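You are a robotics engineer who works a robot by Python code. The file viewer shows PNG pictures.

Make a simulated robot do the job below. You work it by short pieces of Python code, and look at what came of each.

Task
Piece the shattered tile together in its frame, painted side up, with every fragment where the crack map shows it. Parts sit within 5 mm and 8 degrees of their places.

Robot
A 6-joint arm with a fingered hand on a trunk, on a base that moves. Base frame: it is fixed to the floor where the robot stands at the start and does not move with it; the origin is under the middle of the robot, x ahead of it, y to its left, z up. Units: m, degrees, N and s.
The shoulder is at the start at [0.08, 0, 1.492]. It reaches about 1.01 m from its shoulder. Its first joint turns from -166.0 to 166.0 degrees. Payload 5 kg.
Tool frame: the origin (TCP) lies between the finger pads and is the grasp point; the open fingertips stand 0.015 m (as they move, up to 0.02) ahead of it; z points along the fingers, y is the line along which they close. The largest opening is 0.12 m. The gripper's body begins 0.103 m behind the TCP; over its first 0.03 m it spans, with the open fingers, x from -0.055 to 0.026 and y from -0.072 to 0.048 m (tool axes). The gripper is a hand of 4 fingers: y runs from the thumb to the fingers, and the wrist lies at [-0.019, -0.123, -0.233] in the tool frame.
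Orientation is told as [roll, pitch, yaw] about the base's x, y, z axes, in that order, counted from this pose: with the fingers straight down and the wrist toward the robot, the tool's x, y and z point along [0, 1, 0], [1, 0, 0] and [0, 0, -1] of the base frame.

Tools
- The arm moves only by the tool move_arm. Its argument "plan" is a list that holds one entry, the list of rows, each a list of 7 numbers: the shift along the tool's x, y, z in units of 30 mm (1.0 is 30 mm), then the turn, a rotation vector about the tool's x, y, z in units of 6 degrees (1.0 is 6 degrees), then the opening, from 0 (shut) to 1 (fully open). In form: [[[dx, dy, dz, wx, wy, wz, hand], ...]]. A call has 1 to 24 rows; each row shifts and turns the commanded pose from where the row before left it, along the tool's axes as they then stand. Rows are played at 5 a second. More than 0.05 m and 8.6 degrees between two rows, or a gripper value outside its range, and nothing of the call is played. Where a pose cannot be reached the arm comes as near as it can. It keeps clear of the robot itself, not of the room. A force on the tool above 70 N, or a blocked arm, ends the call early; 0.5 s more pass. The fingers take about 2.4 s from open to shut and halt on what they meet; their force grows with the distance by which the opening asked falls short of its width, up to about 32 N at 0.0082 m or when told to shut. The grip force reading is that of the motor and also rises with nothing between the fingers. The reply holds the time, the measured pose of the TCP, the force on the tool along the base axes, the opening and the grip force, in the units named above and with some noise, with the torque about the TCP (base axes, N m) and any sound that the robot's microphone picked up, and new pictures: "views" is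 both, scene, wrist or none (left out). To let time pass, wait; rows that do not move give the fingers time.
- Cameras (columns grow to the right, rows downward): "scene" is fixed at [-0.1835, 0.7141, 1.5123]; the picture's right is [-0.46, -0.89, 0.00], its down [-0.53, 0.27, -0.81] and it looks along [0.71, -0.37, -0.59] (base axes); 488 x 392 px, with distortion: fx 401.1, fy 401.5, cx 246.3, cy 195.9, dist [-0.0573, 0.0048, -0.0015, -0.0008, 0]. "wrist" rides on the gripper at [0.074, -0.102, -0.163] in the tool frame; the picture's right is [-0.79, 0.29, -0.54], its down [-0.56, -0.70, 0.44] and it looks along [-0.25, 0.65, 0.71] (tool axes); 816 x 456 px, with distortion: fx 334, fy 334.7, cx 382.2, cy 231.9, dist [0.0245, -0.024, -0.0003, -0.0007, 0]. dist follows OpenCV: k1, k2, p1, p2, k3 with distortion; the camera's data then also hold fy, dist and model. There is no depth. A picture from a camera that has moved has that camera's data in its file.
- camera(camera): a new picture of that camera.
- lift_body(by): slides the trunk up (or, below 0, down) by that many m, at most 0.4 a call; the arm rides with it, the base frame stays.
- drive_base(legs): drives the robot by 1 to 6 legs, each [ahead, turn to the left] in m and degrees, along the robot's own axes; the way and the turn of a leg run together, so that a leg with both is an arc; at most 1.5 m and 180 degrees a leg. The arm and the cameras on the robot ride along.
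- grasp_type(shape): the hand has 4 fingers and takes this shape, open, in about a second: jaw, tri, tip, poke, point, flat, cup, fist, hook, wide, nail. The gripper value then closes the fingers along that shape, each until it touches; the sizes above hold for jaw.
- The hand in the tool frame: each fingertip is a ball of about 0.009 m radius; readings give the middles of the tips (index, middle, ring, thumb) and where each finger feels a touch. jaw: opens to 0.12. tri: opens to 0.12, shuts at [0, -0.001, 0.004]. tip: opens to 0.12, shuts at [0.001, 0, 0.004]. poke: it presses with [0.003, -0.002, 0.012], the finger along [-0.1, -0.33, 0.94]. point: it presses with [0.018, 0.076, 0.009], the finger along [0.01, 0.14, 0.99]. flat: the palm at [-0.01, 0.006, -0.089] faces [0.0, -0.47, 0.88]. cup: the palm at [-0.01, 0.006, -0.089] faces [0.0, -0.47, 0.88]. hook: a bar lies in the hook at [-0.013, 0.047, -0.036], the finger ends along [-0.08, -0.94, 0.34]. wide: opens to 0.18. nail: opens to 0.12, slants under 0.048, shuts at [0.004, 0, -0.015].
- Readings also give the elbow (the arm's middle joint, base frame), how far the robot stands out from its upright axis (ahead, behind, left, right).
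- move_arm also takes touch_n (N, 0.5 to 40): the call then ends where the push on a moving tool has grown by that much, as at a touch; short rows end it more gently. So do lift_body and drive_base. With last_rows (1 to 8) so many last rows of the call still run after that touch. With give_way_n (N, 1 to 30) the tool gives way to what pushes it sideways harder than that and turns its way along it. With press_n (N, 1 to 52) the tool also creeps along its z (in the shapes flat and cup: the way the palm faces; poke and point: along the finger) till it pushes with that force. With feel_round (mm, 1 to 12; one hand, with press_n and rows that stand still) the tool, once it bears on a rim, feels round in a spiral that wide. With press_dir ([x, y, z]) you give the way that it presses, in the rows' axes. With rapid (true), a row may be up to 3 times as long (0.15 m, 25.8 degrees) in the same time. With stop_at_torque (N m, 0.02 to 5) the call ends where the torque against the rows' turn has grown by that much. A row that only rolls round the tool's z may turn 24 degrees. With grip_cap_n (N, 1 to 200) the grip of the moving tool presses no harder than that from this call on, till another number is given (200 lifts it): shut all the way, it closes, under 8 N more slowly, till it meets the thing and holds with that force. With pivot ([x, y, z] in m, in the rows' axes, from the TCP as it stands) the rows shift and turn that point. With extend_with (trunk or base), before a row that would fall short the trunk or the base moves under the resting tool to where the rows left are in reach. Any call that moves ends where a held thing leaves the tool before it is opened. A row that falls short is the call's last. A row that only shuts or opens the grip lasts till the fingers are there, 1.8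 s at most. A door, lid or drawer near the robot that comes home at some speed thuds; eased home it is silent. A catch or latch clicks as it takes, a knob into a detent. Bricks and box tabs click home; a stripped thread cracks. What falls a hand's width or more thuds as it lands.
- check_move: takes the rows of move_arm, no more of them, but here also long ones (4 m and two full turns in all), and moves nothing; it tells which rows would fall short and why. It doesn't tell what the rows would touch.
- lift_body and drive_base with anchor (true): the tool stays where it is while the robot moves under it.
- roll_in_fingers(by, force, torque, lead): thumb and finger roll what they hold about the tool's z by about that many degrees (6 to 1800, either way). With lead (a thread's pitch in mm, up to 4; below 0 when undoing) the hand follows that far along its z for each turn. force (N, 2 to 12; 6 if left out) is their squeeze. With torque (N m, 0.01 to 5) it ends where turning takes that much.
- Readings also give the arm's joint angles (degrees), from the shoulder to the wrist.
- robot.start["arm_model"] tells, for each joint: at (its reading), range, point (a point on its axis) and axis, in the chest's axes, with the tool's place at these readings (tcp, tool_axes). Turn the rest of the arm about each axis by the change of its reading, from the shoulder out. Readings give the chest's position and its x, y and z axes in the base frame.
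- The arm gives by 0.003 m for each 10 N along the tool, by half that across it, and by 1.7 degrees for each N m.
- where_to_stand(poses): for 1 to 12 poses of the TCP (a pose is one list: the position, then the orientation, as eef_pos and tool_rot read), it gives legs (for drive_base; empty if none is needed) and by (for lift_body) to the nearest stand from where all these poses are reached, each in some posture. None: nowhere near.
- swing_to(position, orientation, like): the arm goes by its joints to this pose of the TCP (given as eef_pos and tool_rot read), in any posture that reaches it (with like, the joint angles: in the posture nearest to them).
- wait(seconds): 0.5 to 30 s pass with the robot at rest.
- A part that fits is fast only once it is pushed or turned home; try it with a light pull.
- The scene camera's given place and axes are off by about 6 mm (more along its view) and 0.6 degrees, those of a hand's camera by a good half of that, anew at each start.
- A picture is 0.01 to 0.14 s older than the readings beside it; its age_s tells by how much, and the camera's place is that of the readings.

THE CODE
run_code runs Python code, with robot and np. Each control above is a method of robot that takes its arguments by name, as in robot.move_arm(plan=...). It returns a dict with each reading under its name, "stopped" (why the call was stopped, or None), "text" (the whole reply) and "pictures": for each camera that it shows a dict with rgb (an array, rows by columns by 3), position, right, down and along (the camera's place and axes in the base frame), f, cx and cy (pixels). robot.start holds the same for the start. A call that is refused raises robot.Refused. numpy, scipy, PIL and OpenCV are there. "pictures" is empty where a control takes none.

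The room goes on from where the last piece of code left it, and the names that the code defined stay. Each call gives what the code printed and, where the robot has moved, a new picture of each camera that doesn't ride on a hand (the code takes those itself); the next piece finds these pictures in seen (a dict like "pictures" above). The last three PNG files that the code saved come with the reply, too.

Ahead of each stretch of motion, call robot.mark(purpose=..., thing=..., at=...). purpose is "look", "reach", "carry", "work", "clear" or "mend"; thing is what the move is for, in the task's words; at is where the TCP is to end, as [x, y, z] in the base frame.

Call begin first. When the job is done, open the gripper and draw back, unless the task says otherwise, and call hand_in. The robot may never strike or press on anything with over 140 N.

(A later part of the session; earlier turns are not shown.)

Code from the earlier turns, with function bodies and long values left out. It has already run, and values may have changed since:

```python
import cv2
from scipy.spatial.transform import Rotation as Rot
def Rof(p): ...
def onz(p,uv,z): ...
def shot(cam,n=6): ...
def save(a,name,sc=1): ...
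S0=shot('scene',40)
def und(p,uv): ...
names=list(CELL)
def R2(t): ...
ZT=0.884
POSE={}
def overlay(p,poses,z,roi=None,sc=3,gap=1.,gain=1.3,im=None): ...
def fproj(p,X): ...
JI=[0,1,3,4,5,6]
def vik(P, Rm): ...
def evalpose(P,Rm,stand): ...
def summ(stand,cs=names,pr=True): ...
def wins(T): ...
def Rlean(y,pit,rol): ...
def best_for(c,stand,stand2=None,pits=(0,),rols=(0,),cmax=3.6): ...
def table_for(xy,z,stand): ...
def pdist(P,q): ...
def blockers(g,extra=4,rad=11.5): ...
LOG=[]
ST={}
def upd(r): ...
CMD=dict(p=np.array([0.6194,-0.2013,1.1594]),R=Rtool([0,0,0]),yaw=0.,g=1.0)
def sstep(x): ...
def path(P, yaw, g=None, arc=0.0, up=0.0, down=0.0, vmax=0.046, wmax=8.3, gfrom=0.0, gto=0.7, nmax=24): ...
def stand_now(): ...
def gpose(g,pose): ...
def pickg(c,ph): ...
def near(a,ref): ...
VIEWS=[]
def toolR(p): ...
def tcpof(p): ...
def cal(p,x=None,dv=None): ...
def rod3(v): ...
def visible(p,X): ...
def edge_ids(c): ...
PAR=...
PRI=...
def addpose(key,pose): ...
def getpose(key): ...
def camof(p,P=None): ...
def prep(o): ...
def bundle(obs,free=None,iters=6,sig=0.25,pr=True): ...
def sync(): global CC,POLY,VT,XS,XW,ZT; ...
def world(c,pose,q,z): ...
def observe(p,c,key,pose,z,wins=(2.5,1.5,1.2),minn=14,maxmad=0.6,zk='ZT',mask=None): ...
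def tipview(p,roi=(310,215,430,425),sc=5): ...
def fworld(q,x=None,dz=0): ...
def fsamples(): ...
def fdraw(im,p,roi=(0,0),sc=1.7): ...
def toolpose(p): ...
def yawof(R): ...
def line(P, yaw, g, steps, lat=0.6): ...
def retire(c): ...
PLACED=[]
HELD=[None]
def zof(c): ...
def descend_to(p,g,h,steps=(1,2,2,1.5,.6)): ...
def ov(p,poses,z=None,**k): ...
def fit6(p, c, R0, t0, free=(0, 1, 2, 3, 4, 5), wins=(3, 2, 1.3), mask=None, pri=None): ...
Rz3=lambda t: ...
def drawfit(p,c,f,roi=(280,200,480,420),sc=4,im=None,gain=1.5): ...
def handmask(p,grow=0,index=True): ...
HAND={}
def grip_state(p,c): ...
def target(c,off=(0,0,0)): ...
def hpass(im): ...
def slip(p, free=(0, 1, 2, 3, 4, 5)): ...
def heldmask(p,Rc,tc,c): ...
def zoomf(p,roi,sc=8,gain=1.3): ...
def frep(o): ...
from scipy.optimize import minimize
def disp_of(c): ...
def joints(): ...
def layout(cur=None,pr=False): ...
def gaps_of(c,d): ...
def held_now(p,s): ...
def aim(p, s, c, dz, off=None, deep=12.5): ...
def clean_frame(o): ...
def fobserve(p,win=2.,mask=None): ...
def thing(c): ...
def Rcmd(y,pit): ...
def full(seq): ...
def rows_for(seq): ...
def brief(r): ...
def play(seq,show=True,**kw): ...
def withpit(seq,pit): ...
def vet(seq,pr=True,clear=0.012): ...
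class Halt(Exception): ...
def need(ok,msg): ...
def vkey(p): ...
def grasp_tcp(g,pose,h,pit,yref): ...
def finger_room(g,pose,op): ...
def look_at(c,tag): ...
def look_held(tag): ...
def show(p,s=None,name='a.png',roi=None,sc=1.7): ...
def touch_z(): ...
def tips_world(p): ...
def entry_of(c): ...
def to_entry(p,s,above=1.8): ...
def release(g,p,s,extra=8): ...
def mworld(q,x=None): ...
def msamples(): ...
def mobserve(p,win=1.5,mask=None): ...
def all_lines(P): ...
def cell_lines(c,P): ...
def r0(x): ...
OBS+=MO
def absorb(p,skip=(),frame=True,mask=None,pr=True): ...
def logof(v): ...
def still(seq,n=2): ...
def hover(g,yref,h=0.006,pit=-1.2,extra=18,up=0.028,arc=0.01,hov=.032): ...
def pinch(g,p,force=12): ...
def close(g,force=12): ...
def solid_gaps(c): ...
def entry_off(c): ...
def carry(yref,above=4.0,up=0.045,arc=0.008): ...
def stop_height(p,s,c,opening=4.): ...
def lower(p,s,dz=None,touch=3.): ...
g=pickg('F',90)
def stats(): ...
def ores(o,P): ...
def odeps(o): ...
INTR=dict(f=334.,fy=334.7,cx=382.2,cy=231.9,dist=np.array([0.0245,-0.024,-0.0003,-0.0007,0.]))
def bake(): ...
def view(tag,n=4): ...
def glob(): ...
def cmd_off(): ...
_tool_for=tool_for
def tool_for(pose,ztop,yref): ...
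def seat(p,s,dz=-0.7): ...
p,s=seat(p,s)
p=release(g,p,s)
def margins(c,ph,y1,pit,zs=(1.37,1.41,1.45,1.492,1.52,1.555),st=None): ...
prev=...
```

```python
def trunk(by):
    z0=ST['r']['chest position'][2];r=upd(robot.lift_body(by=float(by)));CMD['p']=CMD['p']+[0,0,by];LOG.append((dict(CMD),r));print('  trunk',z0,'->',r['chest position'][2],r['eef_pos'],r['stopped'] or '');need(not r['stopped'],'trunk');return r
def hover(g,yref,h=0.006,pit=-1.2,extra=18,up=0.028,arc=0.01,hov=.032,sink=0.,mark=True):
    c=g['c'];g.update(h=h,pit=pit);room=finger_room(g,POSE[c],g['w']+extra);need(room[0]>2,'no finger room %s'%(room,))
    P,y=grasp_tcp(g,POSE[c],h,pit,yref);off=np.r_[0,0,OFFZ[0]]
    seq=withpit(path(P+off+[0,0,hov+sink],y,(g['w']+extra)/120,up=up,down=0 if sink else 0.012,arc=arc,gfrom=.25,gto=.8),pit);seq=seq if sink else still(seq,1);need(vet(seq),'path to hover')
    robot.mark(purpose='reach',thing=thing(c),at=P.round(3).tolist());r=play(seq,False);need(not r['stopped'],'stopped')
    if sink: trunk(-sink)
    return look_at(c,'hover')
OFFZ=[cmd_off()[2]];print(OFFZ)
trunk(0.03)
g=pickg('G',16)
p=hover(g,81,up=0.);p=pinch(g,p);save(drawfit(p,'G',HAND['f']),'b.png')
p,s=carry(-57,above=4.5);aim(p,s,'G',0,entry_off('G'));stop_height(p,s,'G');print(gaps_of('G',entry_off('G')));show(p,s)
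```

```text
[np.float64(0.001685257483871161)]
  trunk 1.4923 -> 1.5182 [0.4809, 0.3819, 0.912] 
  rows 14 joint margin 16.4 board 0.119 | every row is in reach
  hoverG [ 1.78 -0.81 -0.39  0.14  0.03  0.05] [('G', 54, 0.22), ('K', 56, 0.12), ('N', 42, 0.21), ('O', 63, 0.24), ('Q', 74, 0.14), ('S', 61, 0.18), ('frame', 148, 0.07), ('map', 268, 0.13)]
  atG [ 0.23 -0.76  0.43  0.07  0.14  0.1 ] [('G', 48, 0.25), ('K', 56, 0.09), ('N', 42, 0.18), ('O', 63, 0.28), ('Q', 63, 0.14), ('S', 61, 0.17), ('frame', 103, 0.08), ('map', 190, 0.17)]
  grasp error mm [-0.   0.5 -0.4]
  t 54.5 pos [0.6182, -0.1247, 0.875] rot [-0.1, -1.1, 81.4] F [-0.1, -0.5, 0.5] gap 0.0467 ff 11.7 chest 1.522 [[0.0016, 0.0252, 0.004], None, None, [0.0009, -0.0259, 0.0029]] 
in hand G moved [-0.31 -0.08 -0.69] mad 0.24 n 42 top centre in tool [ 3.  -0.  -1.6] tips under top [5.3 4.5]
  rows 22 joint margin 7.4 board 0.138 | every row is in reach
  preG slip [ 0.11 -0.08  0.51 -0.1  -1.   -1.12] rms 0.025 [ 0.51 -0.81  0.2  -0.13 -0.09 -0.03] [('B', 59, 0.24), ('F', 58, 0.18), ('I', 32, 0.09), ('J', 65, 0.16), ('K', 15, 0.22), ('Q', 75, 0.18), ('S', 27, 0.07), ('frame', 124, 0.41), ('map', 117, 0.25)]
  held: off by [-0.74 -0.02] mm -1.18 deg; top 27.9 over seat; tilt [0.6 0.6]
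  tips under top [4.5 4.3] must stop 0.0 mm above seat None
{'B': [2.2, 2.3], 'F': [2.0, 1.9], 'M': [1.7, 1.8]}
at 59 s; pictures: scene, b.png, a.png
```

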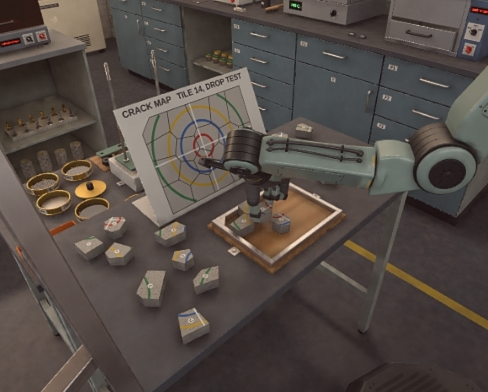

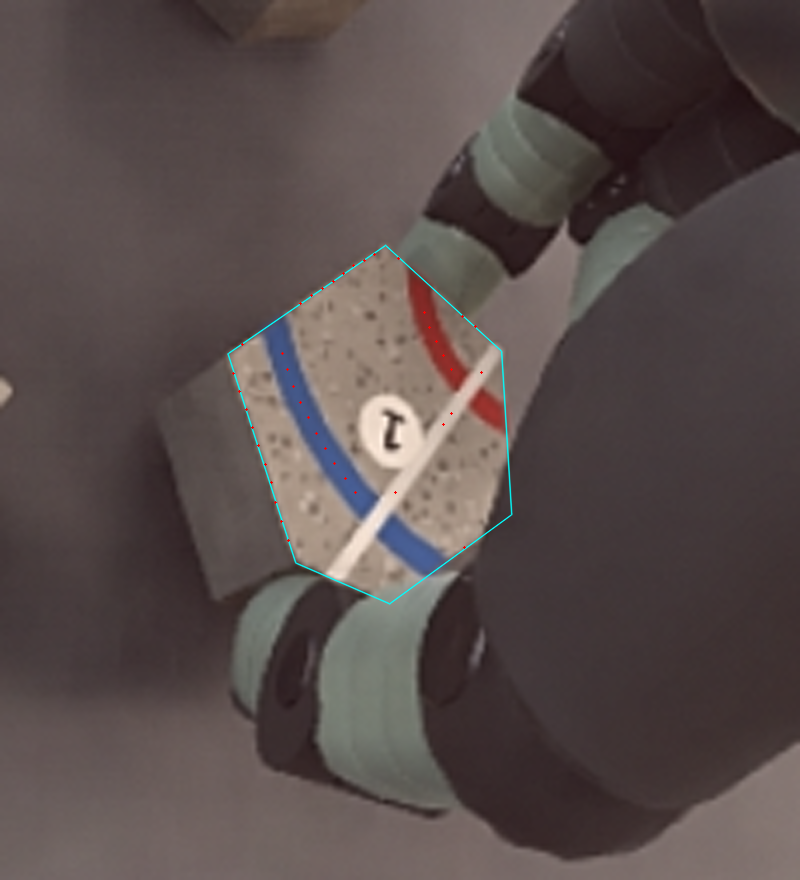

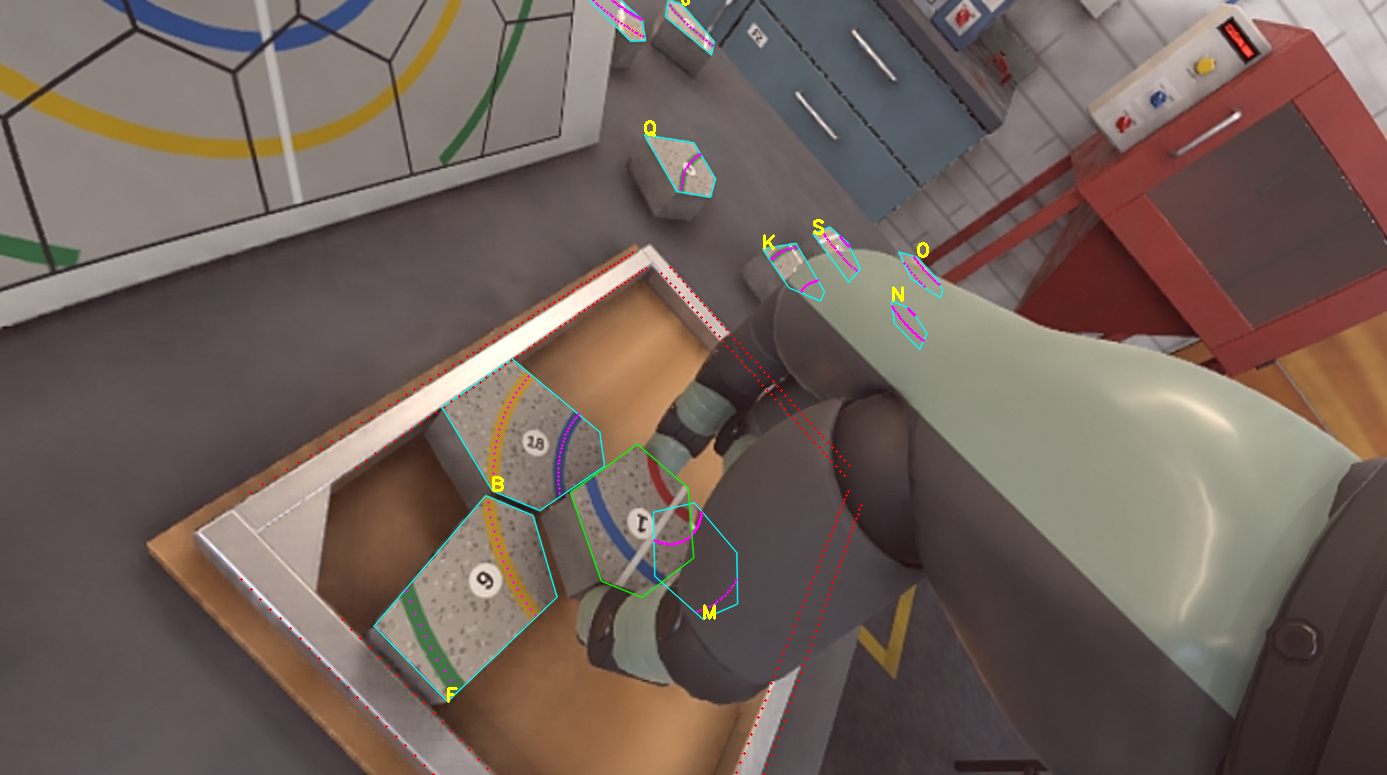

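```python
def align(p,s,above=1.4):
    c=HELD[0];P,y=aim(p,s,c,(entry_of(c)+above)/1000,entry_off(c));r=play([(P,y,0.)]*2,False);need(not r['stopped'],'stopped');p,s=look_held('low');print('  now',now_gaps(p,s));return p,s
def now_gaps(p,s,deep=25.):
    c=HELD[0];R,t=held_now(p,s);m=t-R[:,2]*deep/1000;T=target(c);x=PAR['fr']
    d=np.r_[R2(np.radians(x[2])).T@(m[:2]-T[:2])*1000,near(np.degrees(np.arctan2(R[1,0],R[0,0])-T[2]),0)];return d.round(1),gaps_of(c,d),'dz %.1f'%(t[2]*1000-PAR['ZF'][0])
def lower(p,s,dz=None,touch=3.5):
    c=HELD[0];e=entry_of(c);st=stop_height(p,s,c);dz=(st+.2 if st>0.2 else -0.6) if dz is None else dz
    d1=entry_off(c);d2=layout(c)[0][c];print('  entry',d1.round(1),gaps_of(c,d1),'final',d2.round(1),gaps_of(c,d2))
    R,t=held_now(p,s);z=t[2]*1000-PAR['ZF'][0];P1,y1=aim(p,s,c,0,d1);P2,y2=aim(p,s,c,0,d2)
    zs=[z-(1.2 if z>e+2.2 else .5)]
    while zs[-1]>dz+1e-6:
        u=zs[-1];stp=(1.3 if u<e+3 else min(4.5,u-e-1.7)) if u>e-1.5 else min(4.,max(1.3,(u-dz)/2.5));zs.append(u-stp if u-stp>dz+.7 else dz)
    hi=max(e-3,dz+3);lo=max(dz+2,hi-8);seq=[]
    for u in zs:
        w=float(np.clip((hi-u)/max(hi-lo,1e-3),0,1));seq.append((P1+(P2-P1)*w+[0,0,u/1000],y1+(y2-y1)*w,0.))
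    r=play(still(seq,1),touch_n=touch);p,s=look_held('down');aim(p,s,c,0);print('  now',now_gaps(p,s,12));return p,s
p,s=align(p,s);p,s=lower(p,s);show(p,s)
```

```text
held: off by [-0.74 -0.02] mm -1.18 deg; top 27.9 over seat; tilt [0.6 0.6]
  lowG slip [ 0.11 -0.08  0.51 -0.12 -0.96 -1.14] rms 0.026 [-1.19 -1.95  0.64 -0.05 -0.07  0.26] [('B', 63, 0.24), ('F', 58, 0.2), ('I', 26, 0.17), ('J', 48, 0.12), ('K', 20, 0.22), ('O', 24, 0.2), ('Q', 75, 0.19), ('S', 31, 0.12), ('frame', 123, 0.48), ('map', 106, 0.21)]
  now (array([-1. ,  0.1,  0.1]), {'B': [1.4, 1.5], 'F': [1.6, 1.5], 'M': [2.4, 2.4]}, 'dz 26.6')
  tips under top [4.2 4.5] must stop 0.0 mm above seat None
  entry [-0.9 -0.7  0.1] {'B': [2.2, 2.3], 'F': [2.0, 1.9], 'M': [1.7, 1.8]} final [-0.2 -0.1  0.1] {'B': [1.5, 1.6], 'F': [2.4, 2.3], 'M': [1.7, 1.8]}
  held: off by [-0.84 -0.37] mm 0.01 deg; top 26.6 over seat; tilt [0.6 0.6]
  held: off by [-0.12 -0.93] mm -0.0 deg; top 26.6 over seat; tilt [0.6 0.6]
  t 62.4 pos [0.4709, 0.3301, 0.8838] rot [0.1, -1.1, -57.8] F [0.1, -0.8, -0.8] gap 0.0459 ff 11.8 chest 1.5221 [[0.0015, 0.0245, 0.0031], None, None, [0.0013, -0.0264, 0.0035]] 
  downG slip [ 0.3  -0.05  0.24  0.11  0.02 -0.53] rms 0.027 [ 0.39 -0.83 -0.98 -0.16  0.02  0.03] [('B', 59, 0.22), ('F', 47, 0.23), ('K', 35, 0.21), ('O', 50, 0.18), ('Q', 75, 0.21), ('S', 49, 0.11), ('frame', 129, 0.57), ('map', 73, 0.21)]
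  held: off by [-0.31 -0.04] mm 0.84 deg; top 0.2 over seat; tilt [-0.1 -0.1]
  now (array([-0.1,  0.2, -0.8]), {'B': [0.9, 1.6], 'F': [2.0, 2.4], 'M': [2.1, 1.8]}, 'dz 0.2')
at 62 s; pictures: scene, a.png
```

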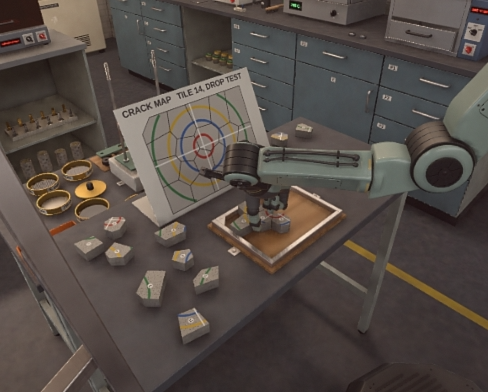

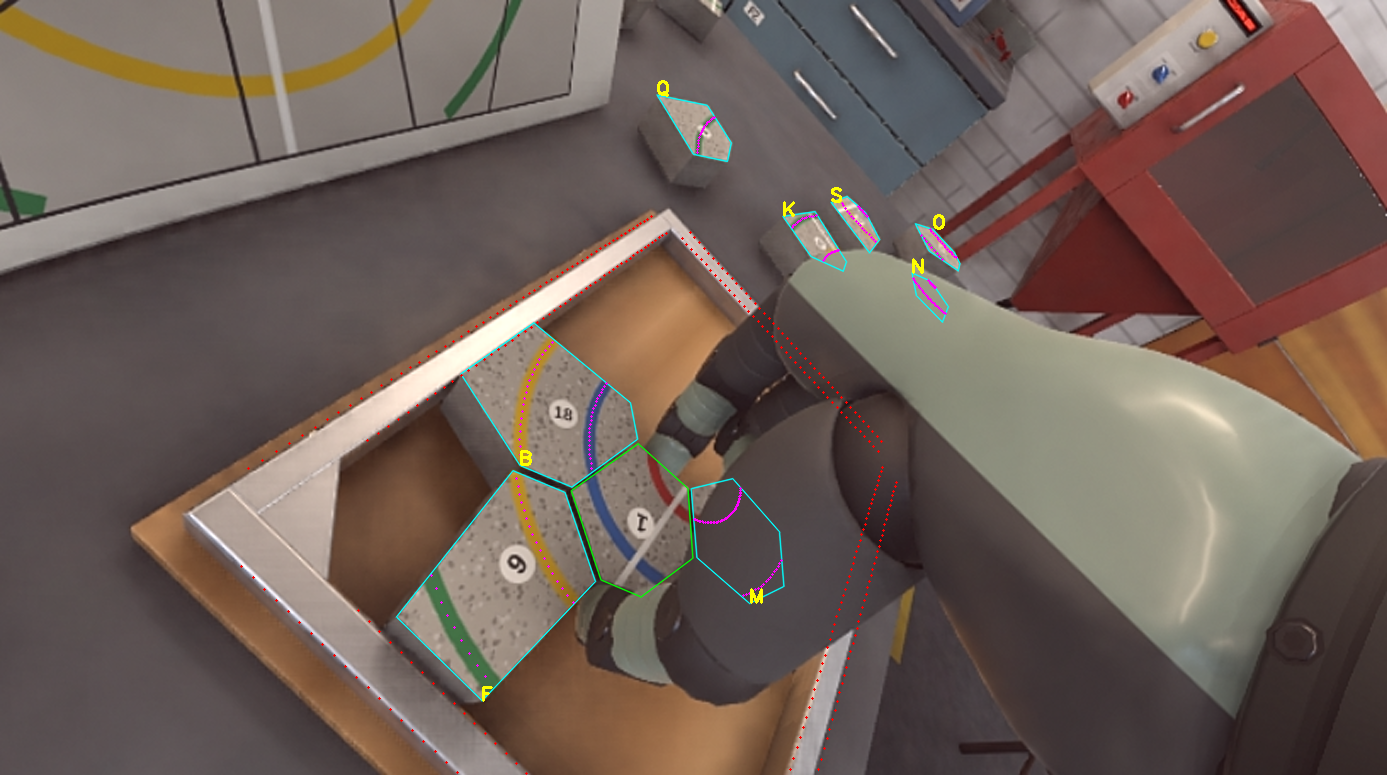

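```python
p=release(g,p,s,7);glob();OFFZ[0]=cmd_off()[2];print(OFFZ)
g=pickg('K',164)
p=hover(g,-16,h=.0042,pit=-3.);p=pinch(g,p);save(drawfit(p,'K',HAND['f']),'b.png')
p,s=carry(91,above=4.5);aim(p,s,'K',0,entry_off('K'));stop_height(p,s,'K');print(now_gaps(p,s));show(p,s)
```

```text
t 63.9 pos [0.4709, 0.3303, 0.8836] rot [0.1, -1.1, -57.8] F [0.4, 0.2, -0.5] gap 0.0573 ff 0.1 chest 1.522  
  free fit [-0.1 -0.   0.  -0.2 -0.2  0. ] mad 0.17 n 47
  rests at [-0.13  0.06 -0.81] aim [-0.18 -0.15  0.07] mad 0.20 {'B': [1.0, 1.7], 'F': [2.1, 2.4], 'M': [2.0, 1.7]}
  XW [ 2.47  4.55  0.13 -0.37 -0.06  0.03] ZT [875.6] ZF [884.6] sc [-0.58] fr [475.62 285.5  -73.4  869.93] {'M': [0.2, -0.5, -0.0], 'B': [1.3, -0.8, 0.3], 'F': [-0.6, 0.4, -0.0], 'G': [-0.1, -0.3, -0.8]}
min gap 0.91 median 1.74
[np.float64(0.000964114075196254)]
  rows 10 joint margin 9.9 board 0.140 | every row is in reach
  hoverK [ 0.24 -1.34  0.42  0.17  0.12  0.06] [('I', 62, 0.13), ('J', 75, 0.12), ('K', 48, 0.24), ('O', 44, 0.14), ('Q', 75, 0.17), ('frame', 72, 0.19), ('map', 37, 0.19)]
  atK [-1.5  -0.33 -1.13  0.11 -0.07  0.06] [('I', 62, 0.16), ('J', 75, 0.11), ('K', 35, 0.15), ('Q', 75, 0.2), ('frame', 71, 0.43), ('map', 26, 0.12)]
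  grasp error mm [-0.5 -1.   0. ]
  t 69.4 pos [0.5695, 0.0628, 0.8752] rot [-0.1, -3.1, -16.2] F [1.2, -0.1, -0.9] gap 0.0402 ff 12.0 chest 1.5225 [[-0.001, 0.0208, 0.0036], None, None, [-0.0016, -0.0247, 0.0043]] 
in hand K moved [ 0.16 -0.47 -0.95] mad 0.23 n 28 top centre in tool [-3.8 -0.6 -0.1] tips under top [5.5 2.9]
  rows 18 joint margin 35.8 board 0.133 | every row is in reach
  preK slip [-0.68  0.2   0.9  -0.21  0.76 -0.02] rms 0.028 [-0.08 -0.22 -0.39  0.09 -0.11 -0.04] [('A', 57, 0.18), ('B', 26, 0.19), ('C', 80, 0.12), ('E', 93, 0.1), ('G', 19, 0.3), ('L', 28, 0.11), ('frame', 71, 0.16)]
  held: off by [-1.04  0.33] mm 0.19 deg; top 27.4 over seat; tilt [ 0.5 -0.1]
  tips under top [1.9 4.6] must stop 0.0 mm above seat None
(array([ 1. , -3.6, -0.2]), {'F': [5.1, 5.3], 'G': [1.8, 1.7], 'wall': [3.3, 3.0]}, 'dz 27.4')
at 73 s; pictures: scene, b.png, a.png
```

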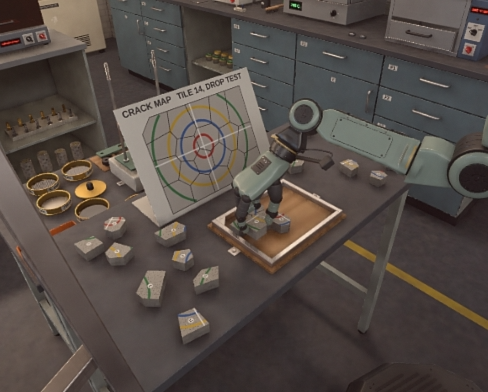

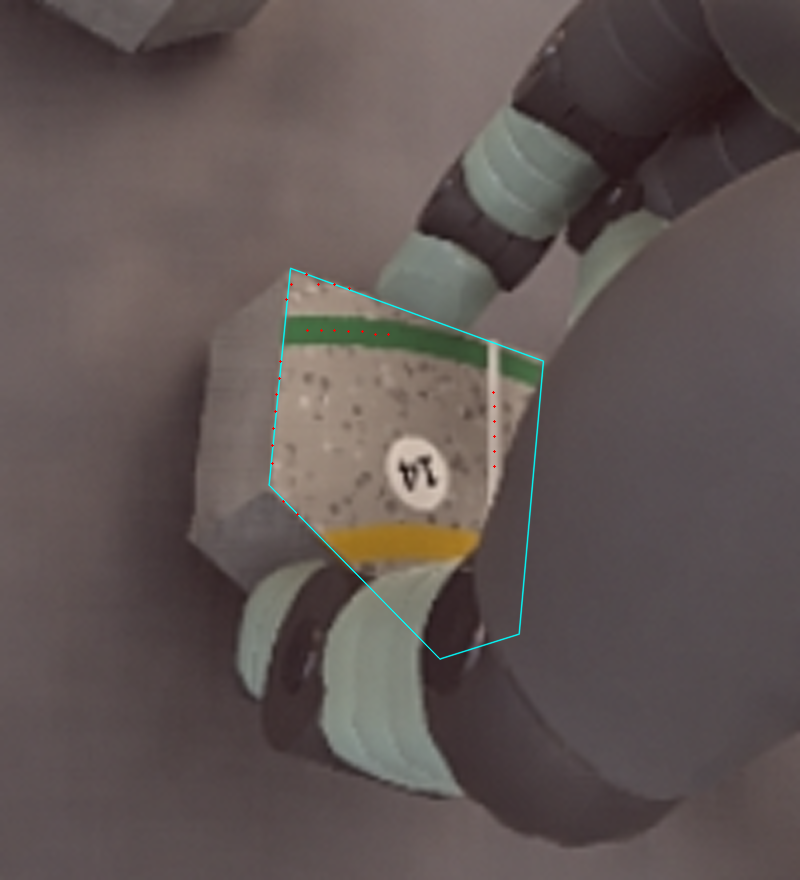

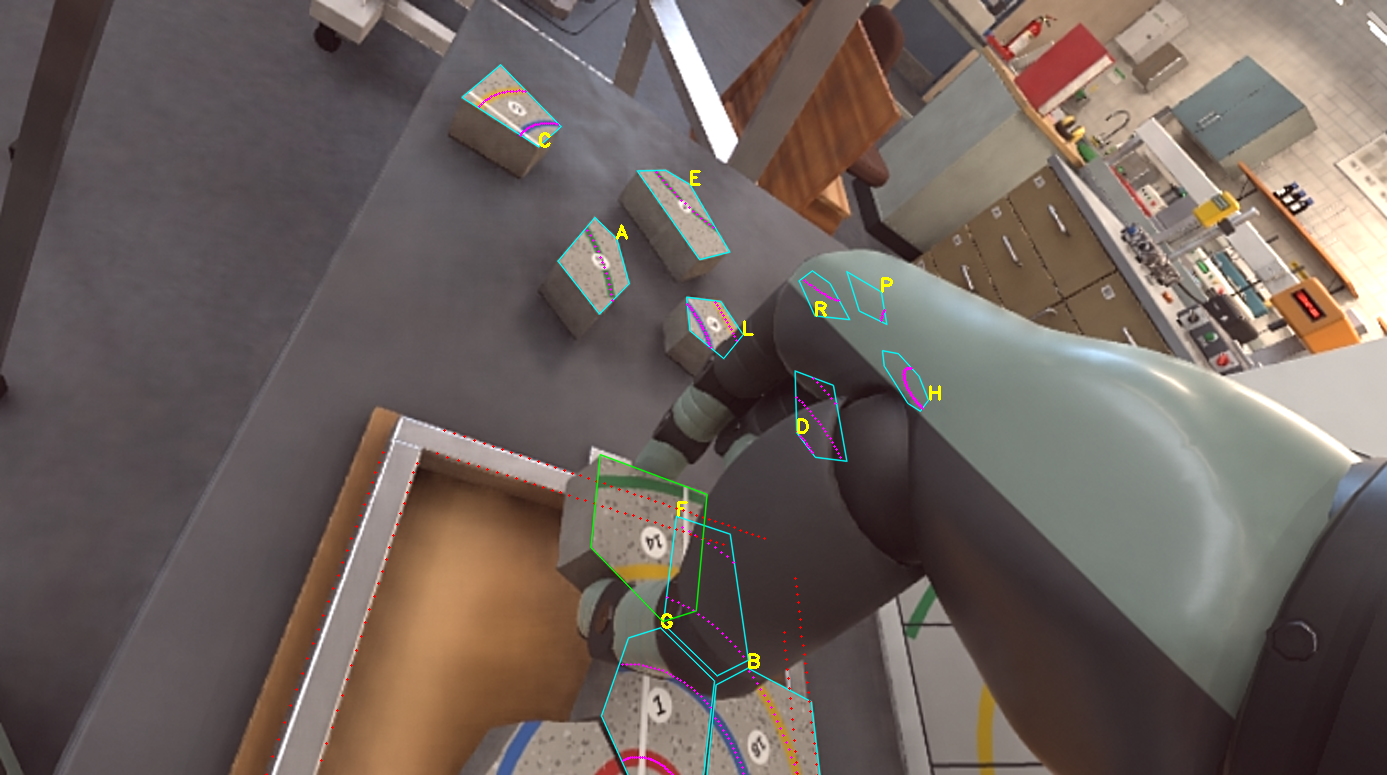

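```python
p,s=lower(p,s);show(p,s)
```

```text
tips under top [1.9 4.6] must stop 0.0 mm above seat None
  entry [ 0.4 -4.4 -0.1] {'F': [6.1, 6.1], 'G': [2.7, 2.5], 'wall': [2.6, 2.6]} final [-0.6 -0.3 -0.1] {'F': [2.2, 2.2], 'G': [1.9, 1.7], 'wall': [1.6, 1.6]}
  held: off by [-1.04  0.33] mm 0.19 deg; top 27.4 over seat; tilt [ 0.5 -0.1]
  held: off by [2.59 2.41] mm 0.19 deg; top 27.4 over seat; tilt [ 0.5 -0.1]
  t 76.0 pos [0.4341, 0.3765, 0.8867] rot [-0.2, -3.0, 91.1] F [-0.8, -0.6, 1.2] gap 0.0394 ff 12.0 chest 1.5226 [[0.0003, 0.0229, 0.0056], None, None, [-0.003, -0.0248, 0.0036]] 
  downK slip [-0.78  0.14  1.02 -0.34  0.85 -0.1 ] rms 0.027 [ 0.17 -1.2  -0.11 -0.06 -0.06  0.03] [('A', 57, 0.18), ('B', 31, 0.11), ('C', 80, 0.14), ('E', 93, 0.14), ('G', 14, 0.18), ('L', 32, 0.1), ('frame', 68, 0.12)]
  held: off by [-1.26 -0.38] mm 0.16 deg; top 1.0 over seat; tilt [ 0.6 -0.3]
  now (array([-0.5,  1. , -0.2]), {'F': [0.8, 0.9], 'G': [1.4, 1.2], 'wall': [1.7, 1.5]}, 'dz 1.0')
at 76 s; pictures: scene, a.png
```

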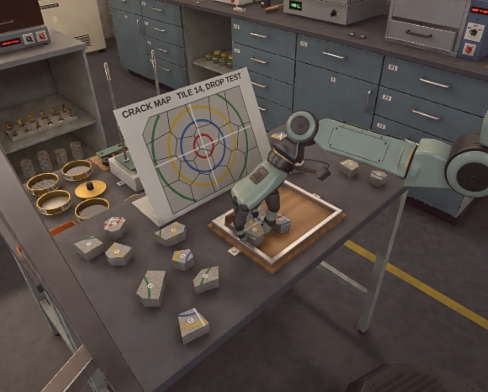

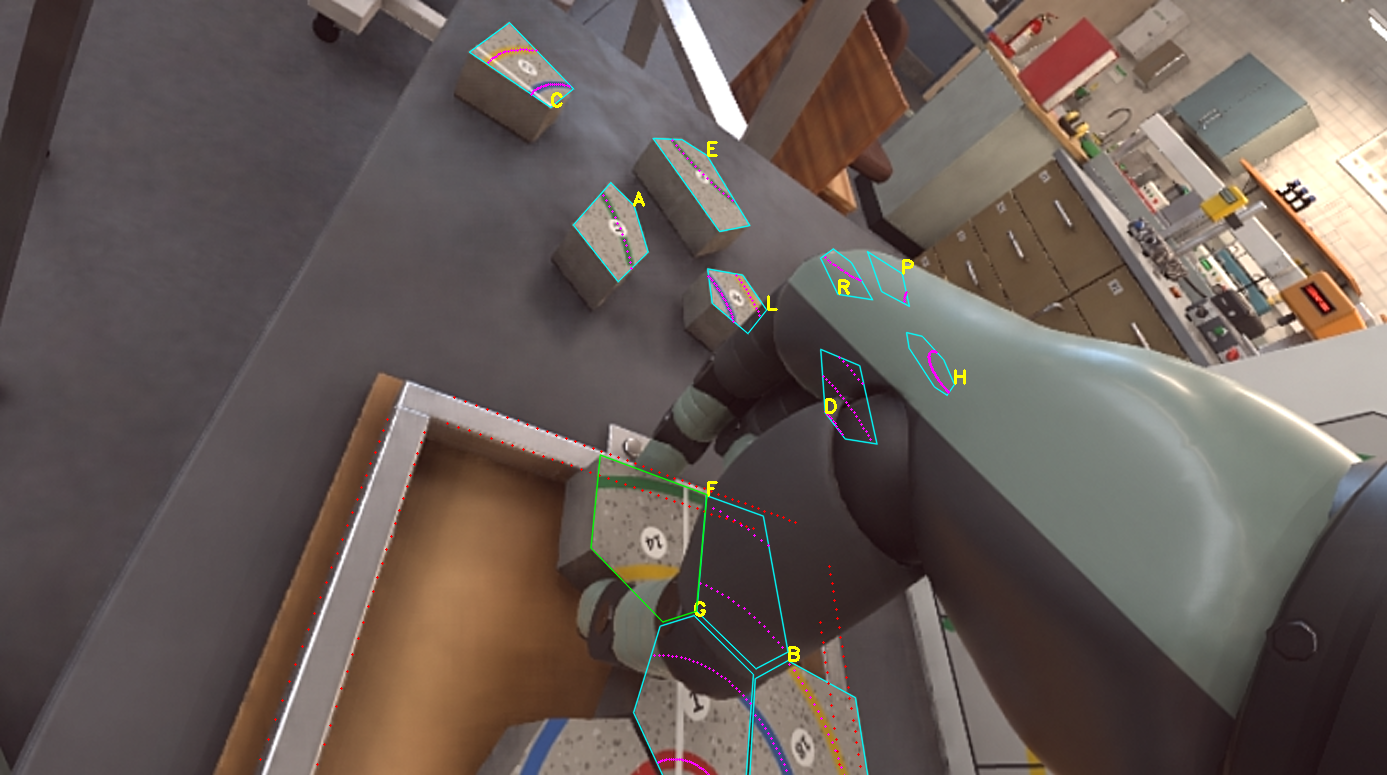

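```python
p=release(g,p,s,7);glob();OFFZ[0]=cmd_off()[2];print(OFFZ)
prev=None
for v in VIEWS:
    if 'cmd' not in v or v['tag'][:3] in('rel','gri'): continue
    cm=v['cmd'];tp,Rt=toolpose(v);r=logof(v)[1];o=np.array([0,0,r['chest position'][2]]);qt=vik((tp-o)[None],Rt[None])[0][0][JI];qc=vik((cm['p']-o-[0,0,.001])[None],cm['R'][None])[0][0][JI]
    if prev is not None: print('%-7s'%v['tag'],'dcmd',(qc-prev[1]).round(2),'err',(qt-qc).round(2),'mm',((tp-cm['p'])*1000).round(1),'read',((r['eef_pos']-cm['p'])*1000).round(1),Rot.from_matrix(Rt@cm['R'].T).as_rotvec(degrees=True).round(2))
    prev=(qt,qc)
```

```text
t 77.5 pos [0.4345, 0.3756, 0.8864] rot [-0.2, -2.7, 91.0] F [-0.1, -1.1, 0.1] gap 0.0539 ff 0.0 chest 1.5225  
  free fit [ 0.2 -1.   0.  -0.2 -0.4  0.6] mad 0.15 n 30
  rests at [0.61 0.97 0.44] aim [-0.55 -0.34 -0.06] mad 0.20 {'F': [0.9, 0.5], 'G': [0.4, 0.1], 'wall': [2.6, 3.0]}
  XW [ 2.44  4.32 -0.28 -0.36 -0.06  0.03] ZT [876.1] ZF [884.9] sc [-0.53] fr [475.55 285.57 -73.4  870.32] {'M': [0.2, -0.6, -0.0], 'B': [1.4, -0.8, 0.3], 'F': [-0.5, 0.5, -0.1], 'G': [0.1, -0.3, -0.9], 'K': [0.7, 1.0, 0.3]}
min gap 0.13 median 1.67
[np.float64(0.0015093267130874555)]
seatF   dcmd [ 0.07 -0.13 -0.12  0.12  0.33 -0.19] err [-0.05  0.08 -0.06 -0.08  0.08  0.07] mm [ 0.5  0.9 -0.5] read [1.6 1.1 0. ] [ 0.06 -0.12  0.01]
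hoverG  dcmd [  74.11   26.28  -40.26   57.49  -29.36 -140.48] err [-0.03 -0.09  0.15 -0.05 -0.08  0.07] mm [-0.6  0.3 -1.1] read [-0.2  0.7 -1.3] [-0.04  0.07  0.02]
atG     dcmd [-1.000e-02  2.360e+00 -1.054e+01 -2.700e-01  6.650e+00 -4.760e+00] err [-0.02 -0.05  0.19 -0.17 -0.18  0.07] mm [-0.6 -0.3 -0.7] read [ 0.3 -1.2 -0.1] [-0.12  0.11  0.11]
preG    dcmd [-79.66 -15.16  32.   -73.33 -16.16 214.71] err [ 0.01 -0.14  0.13  0.09  0.29  0.11] mm [ 0.2  0.4 -1.8] read [ 0.1  0.2 -1.3] [ 0.26 -0.12  0.08]
lowG    dcmd [-0.01  0.36 -0.81  0.27 -0.35  1.26] err [ 0.08  0.01 -0.04  0.13  0.32  0.09] mm [ 1.   0.8 -1.5] read [ 1.2  0.2 -1.3] [ 0.27 -0.08  0.05]
downG   dcmd [ 0.05  0.26 -4.97  0.72  3.83  2.85] err [ 0.1   0.08 -0.07  0.13  0.12  0.2 ] mm [ 1.   0.6 -1. ] read [ 1.1  0.8 -0.9] [ 0.23 -0.06 -0.19]
hoverK  dcmd [ 41.71 -23.89  34.57  16.    37.87 -76.63] err [ 0.09  0.07  0.09  0.19 -0.29 -0.08] mm [-0.1 -0.2 -0.4] read [ 0.9 -1.   0. ] [ 0.13  0.17 -0.1 ]
atK     dcmd [-0.01 -0.01 -5.48 -0.98  5.17  2.12] err [-0.2   0.09 -0.01 -0.28 -0.2   0.49] mm [ 0.4  0.8 -0.4] read [-0.1  1.  -1. ] [ 0.   -0.04 -0.26]
preK    dcmd [-19.92  11.24  -6.8   55.15 -17.95 -93.5 ] err [-0.11 -0.04 -0.03 -0.31  0.25  0.17] mm [ 0.5  0.  -1.9] read [ 0.5 -0.1 -0.8] [-0.17 -0.17 -0.2 ]
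downK   dcmd [-0.06  0.57 -5.46  0.75  3.95 -2.97] err [-0.07  0.02  0.15 -0.33  0.24  0.46] mm [ 1.6  0.4 -0.2] read [1.4 0.6 0. ] [-0.08 -0.18 -0.45]
at 78 s; pictures: scene
```

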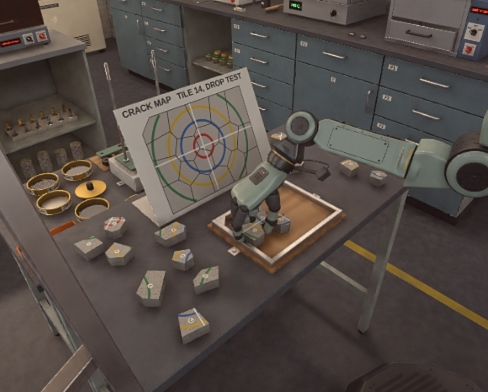

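```python
def tipview(p,roi=(365,225,425,285),sc=7):
    c=camof(p);im=overlay(c,{},ZT,roi,sc,gain=1.9);t0,Rt=toolpose(p)
    for k in (0,):
        X=t0+Rt@p['tips'][k];v=X-c['position'];v/=np.linalg.norm(v);e1=np.cross(v,[0,0,1]);e1/=np.linalg.norm(e1);e2=np.cross(v,e1);a=np.radians(np.arange(0,360,10))
        uv=(fproj(c,X+0.0085*(np.outer(np.cos(a),e1)+np.outer(np.sin(a),e2)))-roi[:2]+.5)*sc-.5
        for u in uv: cv2.circle(im,tuple(np.round(u).astype(int)),1,(0,255,255),-1)
        u0=(fproj(c,X)[0]-roi[:2]+.5)*sc;u1=(fproj(c,X+Rt@[0,0,.004])[0]-roi[:2]+.5)*sc;cv2.line(im,tuple(u0.astype(int)),tuple(u1.astype(int)),(255,0,0),1)
    cv2.putText(im,p['tag']+str((p['tips'][0]*1000).round(1)),(5,20),0,.55,(255,255,0),1);return im
vs=[v for v in VIEWS if v['tag'] in('hoverM','atM','hoverB','hoverF','hoverG','hoverK')]
save(np.vstack([np.hstack([tipview(v) for v in vs[:3]]),np.hstack([tipview(v) for v in vs[3:6]])]),'a.png')
Sx=shot('scene',10);save(Sx['rgb'][150:260,205:315]*1.5,'b.png',10)
```

```text
at 78 s; pictures: a.png, b.png
```

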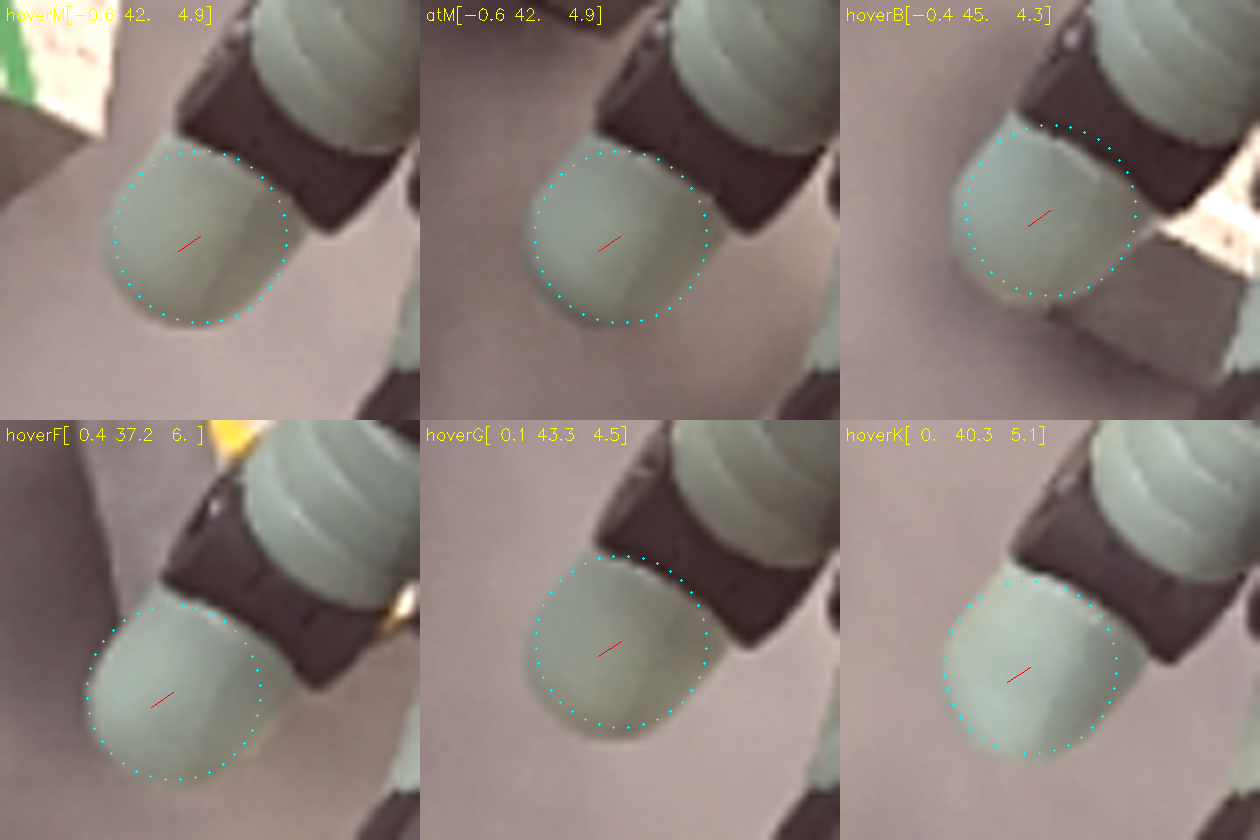

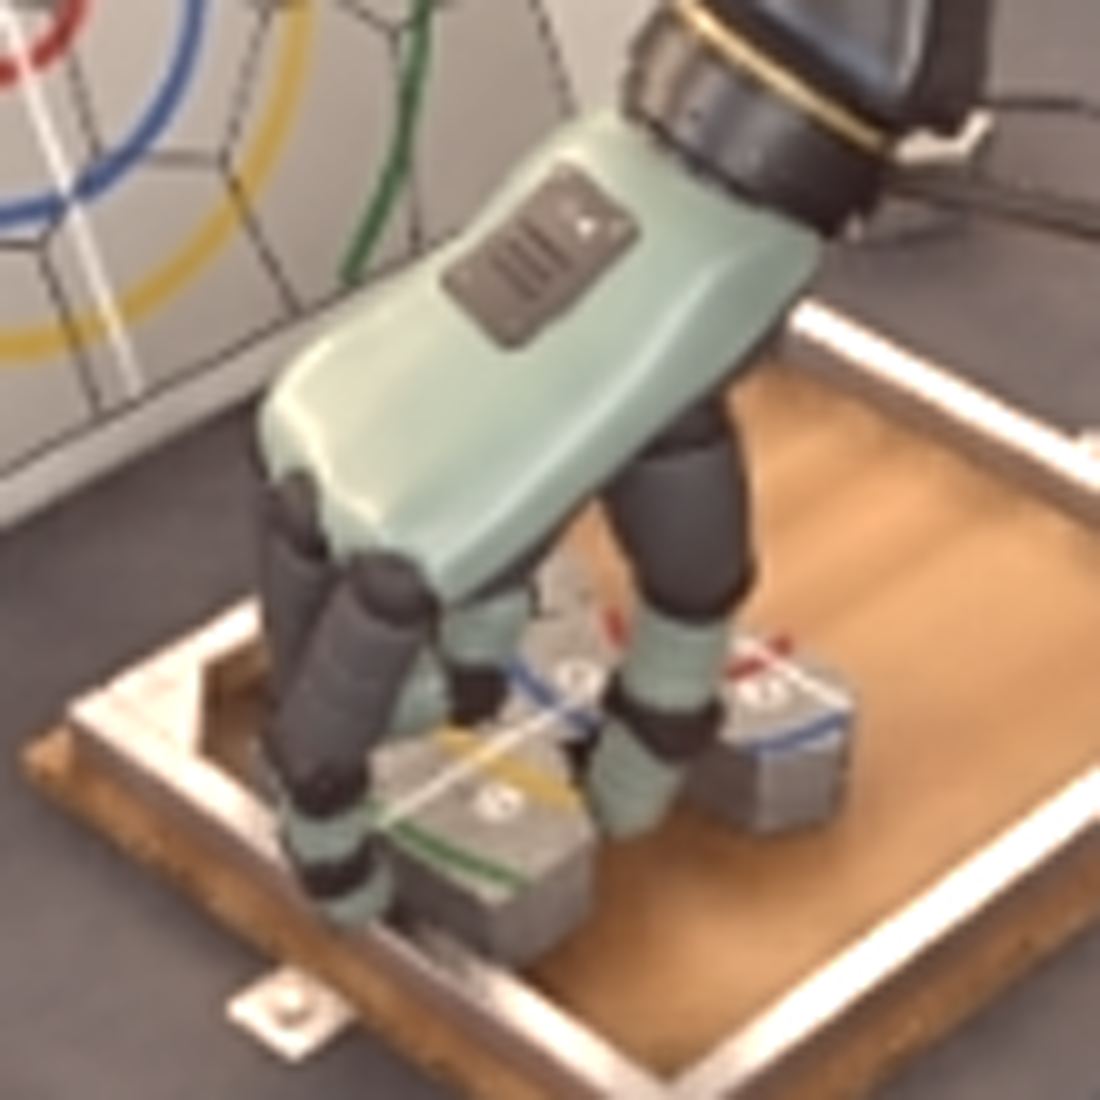

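```python
def layout(cur=None,pr=False):
    J=joints();A=np.array([j[0] for j in J]);g0=np.array([j[1] for j in J]);x=np.zeros(57);fr_=np.ones(57,bool)
    for c in PLACED:
        i=names.index(c);x[3*i:3*i+3]=disp_of(c);fr_[3*i:3*i+3]=False
    solid=set(PLACED)|{'wall'}
    sh=np.array([(.25 if cur in j[2:] and (j[2] in solid or j[3] in solid) else 0.) for j in J])
    def f(y):
        xx=x.copy();xx[fr_]=y;e=np.exp(-(g0+A@xx+sh-1.5)/.5);return e.sum()+.02*(y*y).sum(),(-(e@A)/.5)[fr_]+.04*y
    if fr_.any(): x[fr_]=minimize(f,x[fr_],jac=True,method='L-BFGS-B').x
    gaps=g0+A@x
    if pr:
        d={}
        for j,gp in zip(J,gaps):
            for c in j[2:]:
                if c not in solid: d[c]=min(d.get(c,9),float(round(gp,1)))
        print('  least gap of the open places',d)
    return dict(zip(names,x.reshape(-1,3))),gaps,J
def entry_off(c):
    d,A,g0=solid_gaps(c)
    if not len(A): return d
    f=lambda y:np.exp(-(g0+A@y-2.)/.5).sum()+.2*(y[:2]@y[:2])+.5*y[2]**2
    return d+minimize(f,np.zeros(3)).x
layout(None,True)
g=pickg('Q',178)
p=hover(g,-7,h=.0037,pit=-3.);p=pinch(g,p);save(drawfit(p,'Q',HAND['f']),'b.png')
p,s=carry(105,above=5.5);aim(p,s,'Q',0,entry_off('Q'));stop_height(p,s,'Q');print(now_gaps(p,s));show(p,s)
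```

```text
least gap of the open places {'A': 1.4, 'H': 1.0, 'C': 1.3, 'D': 1.2, 'I': 1.2, 'E': 1.1, 'J': 1.2, 'L': 1.4, 'N': 1.3, 'O': 1.4, 'P': 1.4, 'Q': 1.5, 'R': 1.4, 'S': 1.4}
  rows 15 joint margin 38.9 board 0.040 | every row is in reach
  hoverQ [-1.2   0.9  -0.7   0.04 -0.05 -0.  ] [('I', 23, 0.13), ('Q', 62, 0.3), ('frame', 23, 0.16), ('map', 93, 0.27)]
  atQ [-0.39 -0.9   0.95 -0.15  0.03 -0.04] [('I', 25, 0.15), ('Q', 45, 0.2), ('frame', 23, 0.19), ('map', 61, 0.28)]
  grasp error mm [ 0.3  0.5 -0.6]
  t 83.6 pos [0.6676, 0.1126, 0.8764] rot [0.2, -2.9, -6.9] F [-0.8, -0.5, -0.3] gap 0.0471 ff 12.2 chest 1.5225 [[0.0001, 0.0254, 0.0043], None, None, [0.0004, -0.0269, 0.0044]] 
in hand Q moved [-0.04  0.29  0.11] mad 0.18 n 35 top centre in tool [-0.3  0.8  0.4] tips under top [4.7 2.5]
  rows 18 joint margin 27.4 board 0.044 | every row is in reach
  preQ slip [-0.22  0.2   0.58 -0.21  0.11 -0.01] rms 0.025 [ 1.22 -0.57 -0.42 -0.01 -0.05 -0.04] [('A', 34, 0.11), ('C', 79, 0.13), ('E', 24, 0.15), ('G', 15, 0.13), ('frame', 62, 0.23)]
  held: off by [-1.56 -1.01] mm 0.22 deg; top 29.4 over seat; tilt [ 0.  -0.1]
  tips under top [1.9 4.5] must stop 0.0 mm above seat None
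(array([ 0.3,  1.8, -0.1]), {'K': [0.4, 0.6], 'wall': [4.1, 4.0, 2.4, 2.4]}, 'dz 29.4')
at 88 s; pictures: scene, b.png, a.png
```

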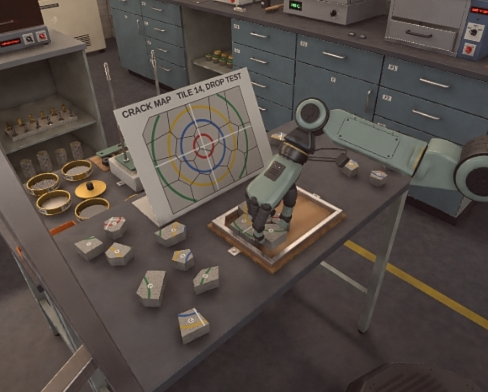

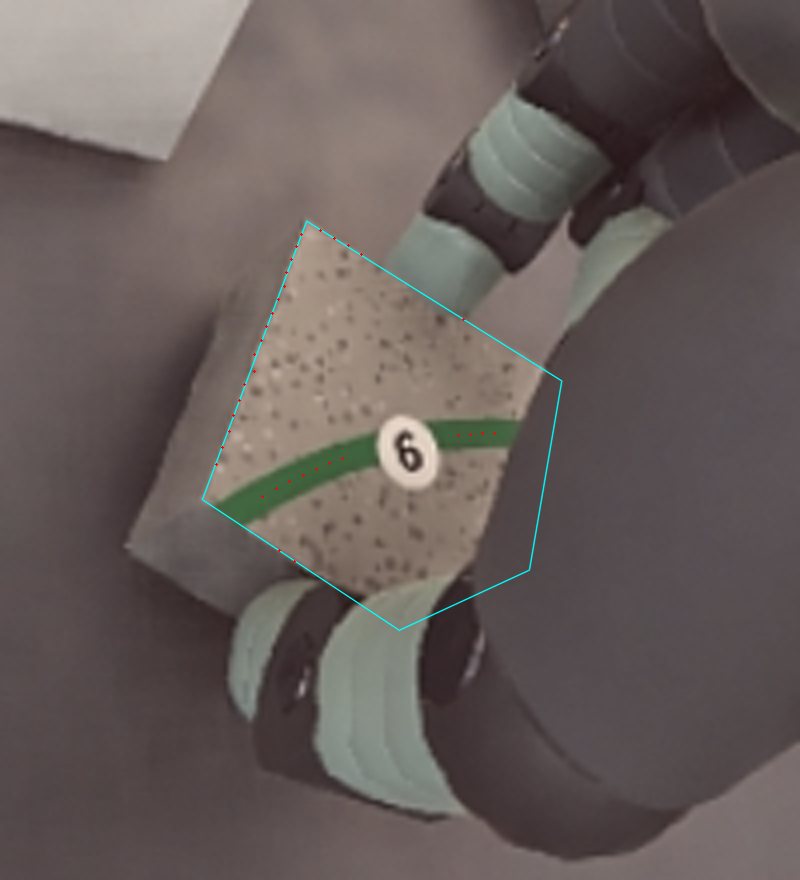

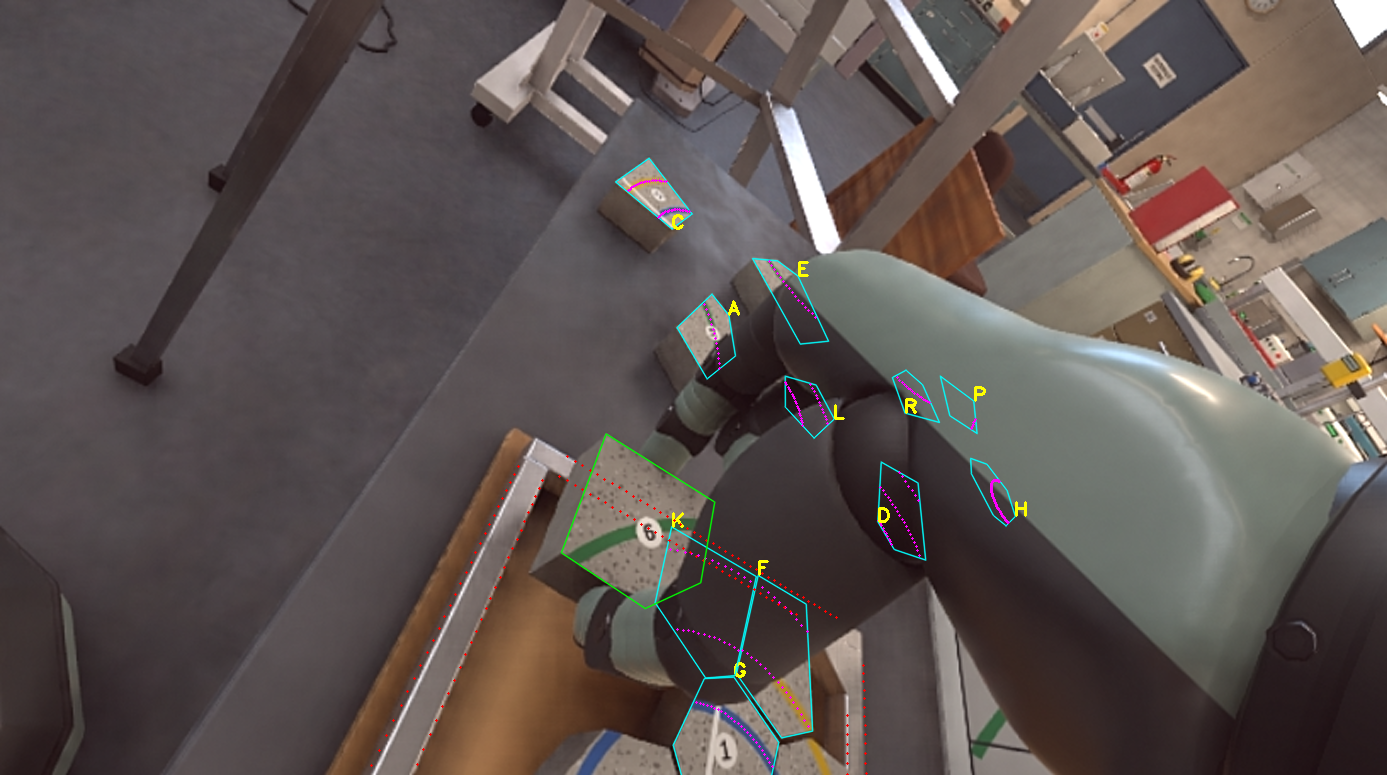

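```python
pq=p;print('feet',onz(camof(p),(np.array([[140,383],[217,192],[480,124],[85,700],[62,570]])+.5)/1.7-.5,np.array([0,0,0,.1,.1])).round(2))
p,s=align(p,s,1.8);p,s=lower(p,s,dz=0.0);show(p,s)
```

```text
feet [[-0.17  0.54  0.  ]
 [-0.47  0.89  0.  ]
 [-0.46  1.69  0.  ]
 [ 0.19  0.23  0.1 ]
 [ 0.05  0.3   0.1 ]]
  held: off by [-1.56 -1.01] mm 0.22 deg; top 29.4 over seat; tilt [ 0.  -0.1]
  lowQ slip [-0.22  0.18  0.56 -0.19  0.12  0.01] rms 0.026 [ 1.33 -0.09 -1.37 -0.   -0.05  0.08] [('A', 33, 0.11), ('C', 79, 0.12), ('E', 22, 0.11), ('G', 15, 0.13), ('frame', 57, 0.2)]
  now (array([ 1.2,  0.5, -0.2]), {'K': [1.7, 2.0], 'wall': [2.7, 2.6, 3.4, 3.2]}, 'dz 26.7')
  tips under top [1.8 4.6] must stop 0.0 mm above seat None
  entry [0.8 0.1 0.1] {'K': [2.2, 2.4], 'wall': [2.2, 2.3, 2.9, 3.0]} final [-0.7 -0.5 -0.1] {'K': [2.7, 2.9], 'wall': [1.7, 1.7, 1.4, 1.3]}
  held: off by [-0.53  0.25] mm 0.28 deg; top 26.7 over seat; tilt [ 0.1 -0. ]
  held: off by [-1.49  1.6 ] mm 0.07 deg; top 26.7 over seat; tilt [ 0.1 -0. ]
  t 91.2 pos [0.3854, 0.3565, 0.8858] rot [0.0, -2.8, 104.8] F [-0.6, -0.2, -0.1] gap 0.0473 ff 12.6 chest 1.5226 [[0.0004, 0.0259, 0.005], None, None, [0.0003, -0.0269, 0.0037]] 
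  downQ slip [-0.2   0.17  0.52 -0.23  0.17 -0.03] rms 0.025 [-0.33  0.87  0.61  0.03 -0.    0.02] [('A', 29, 0.09), ('C', 79, 0.09), ('E', 18, 0.17), ('F', 29, 0.2), ('G', 22, 0.26), ('frame', 39, 0.16)]
  held: off by [-0.01 -0.33] mm -0.49 deg; top 0.4 over seat; tilt [ 0.1 -0.1]
  now (array([-1.1, -0.4,  0.4]), {'K': [2.8, 2.7], 'wall': [1.6, 2.0, 0.9, 1.2]}, 'dz 0.4')
at 91 s; pictures: scene, a.png
```

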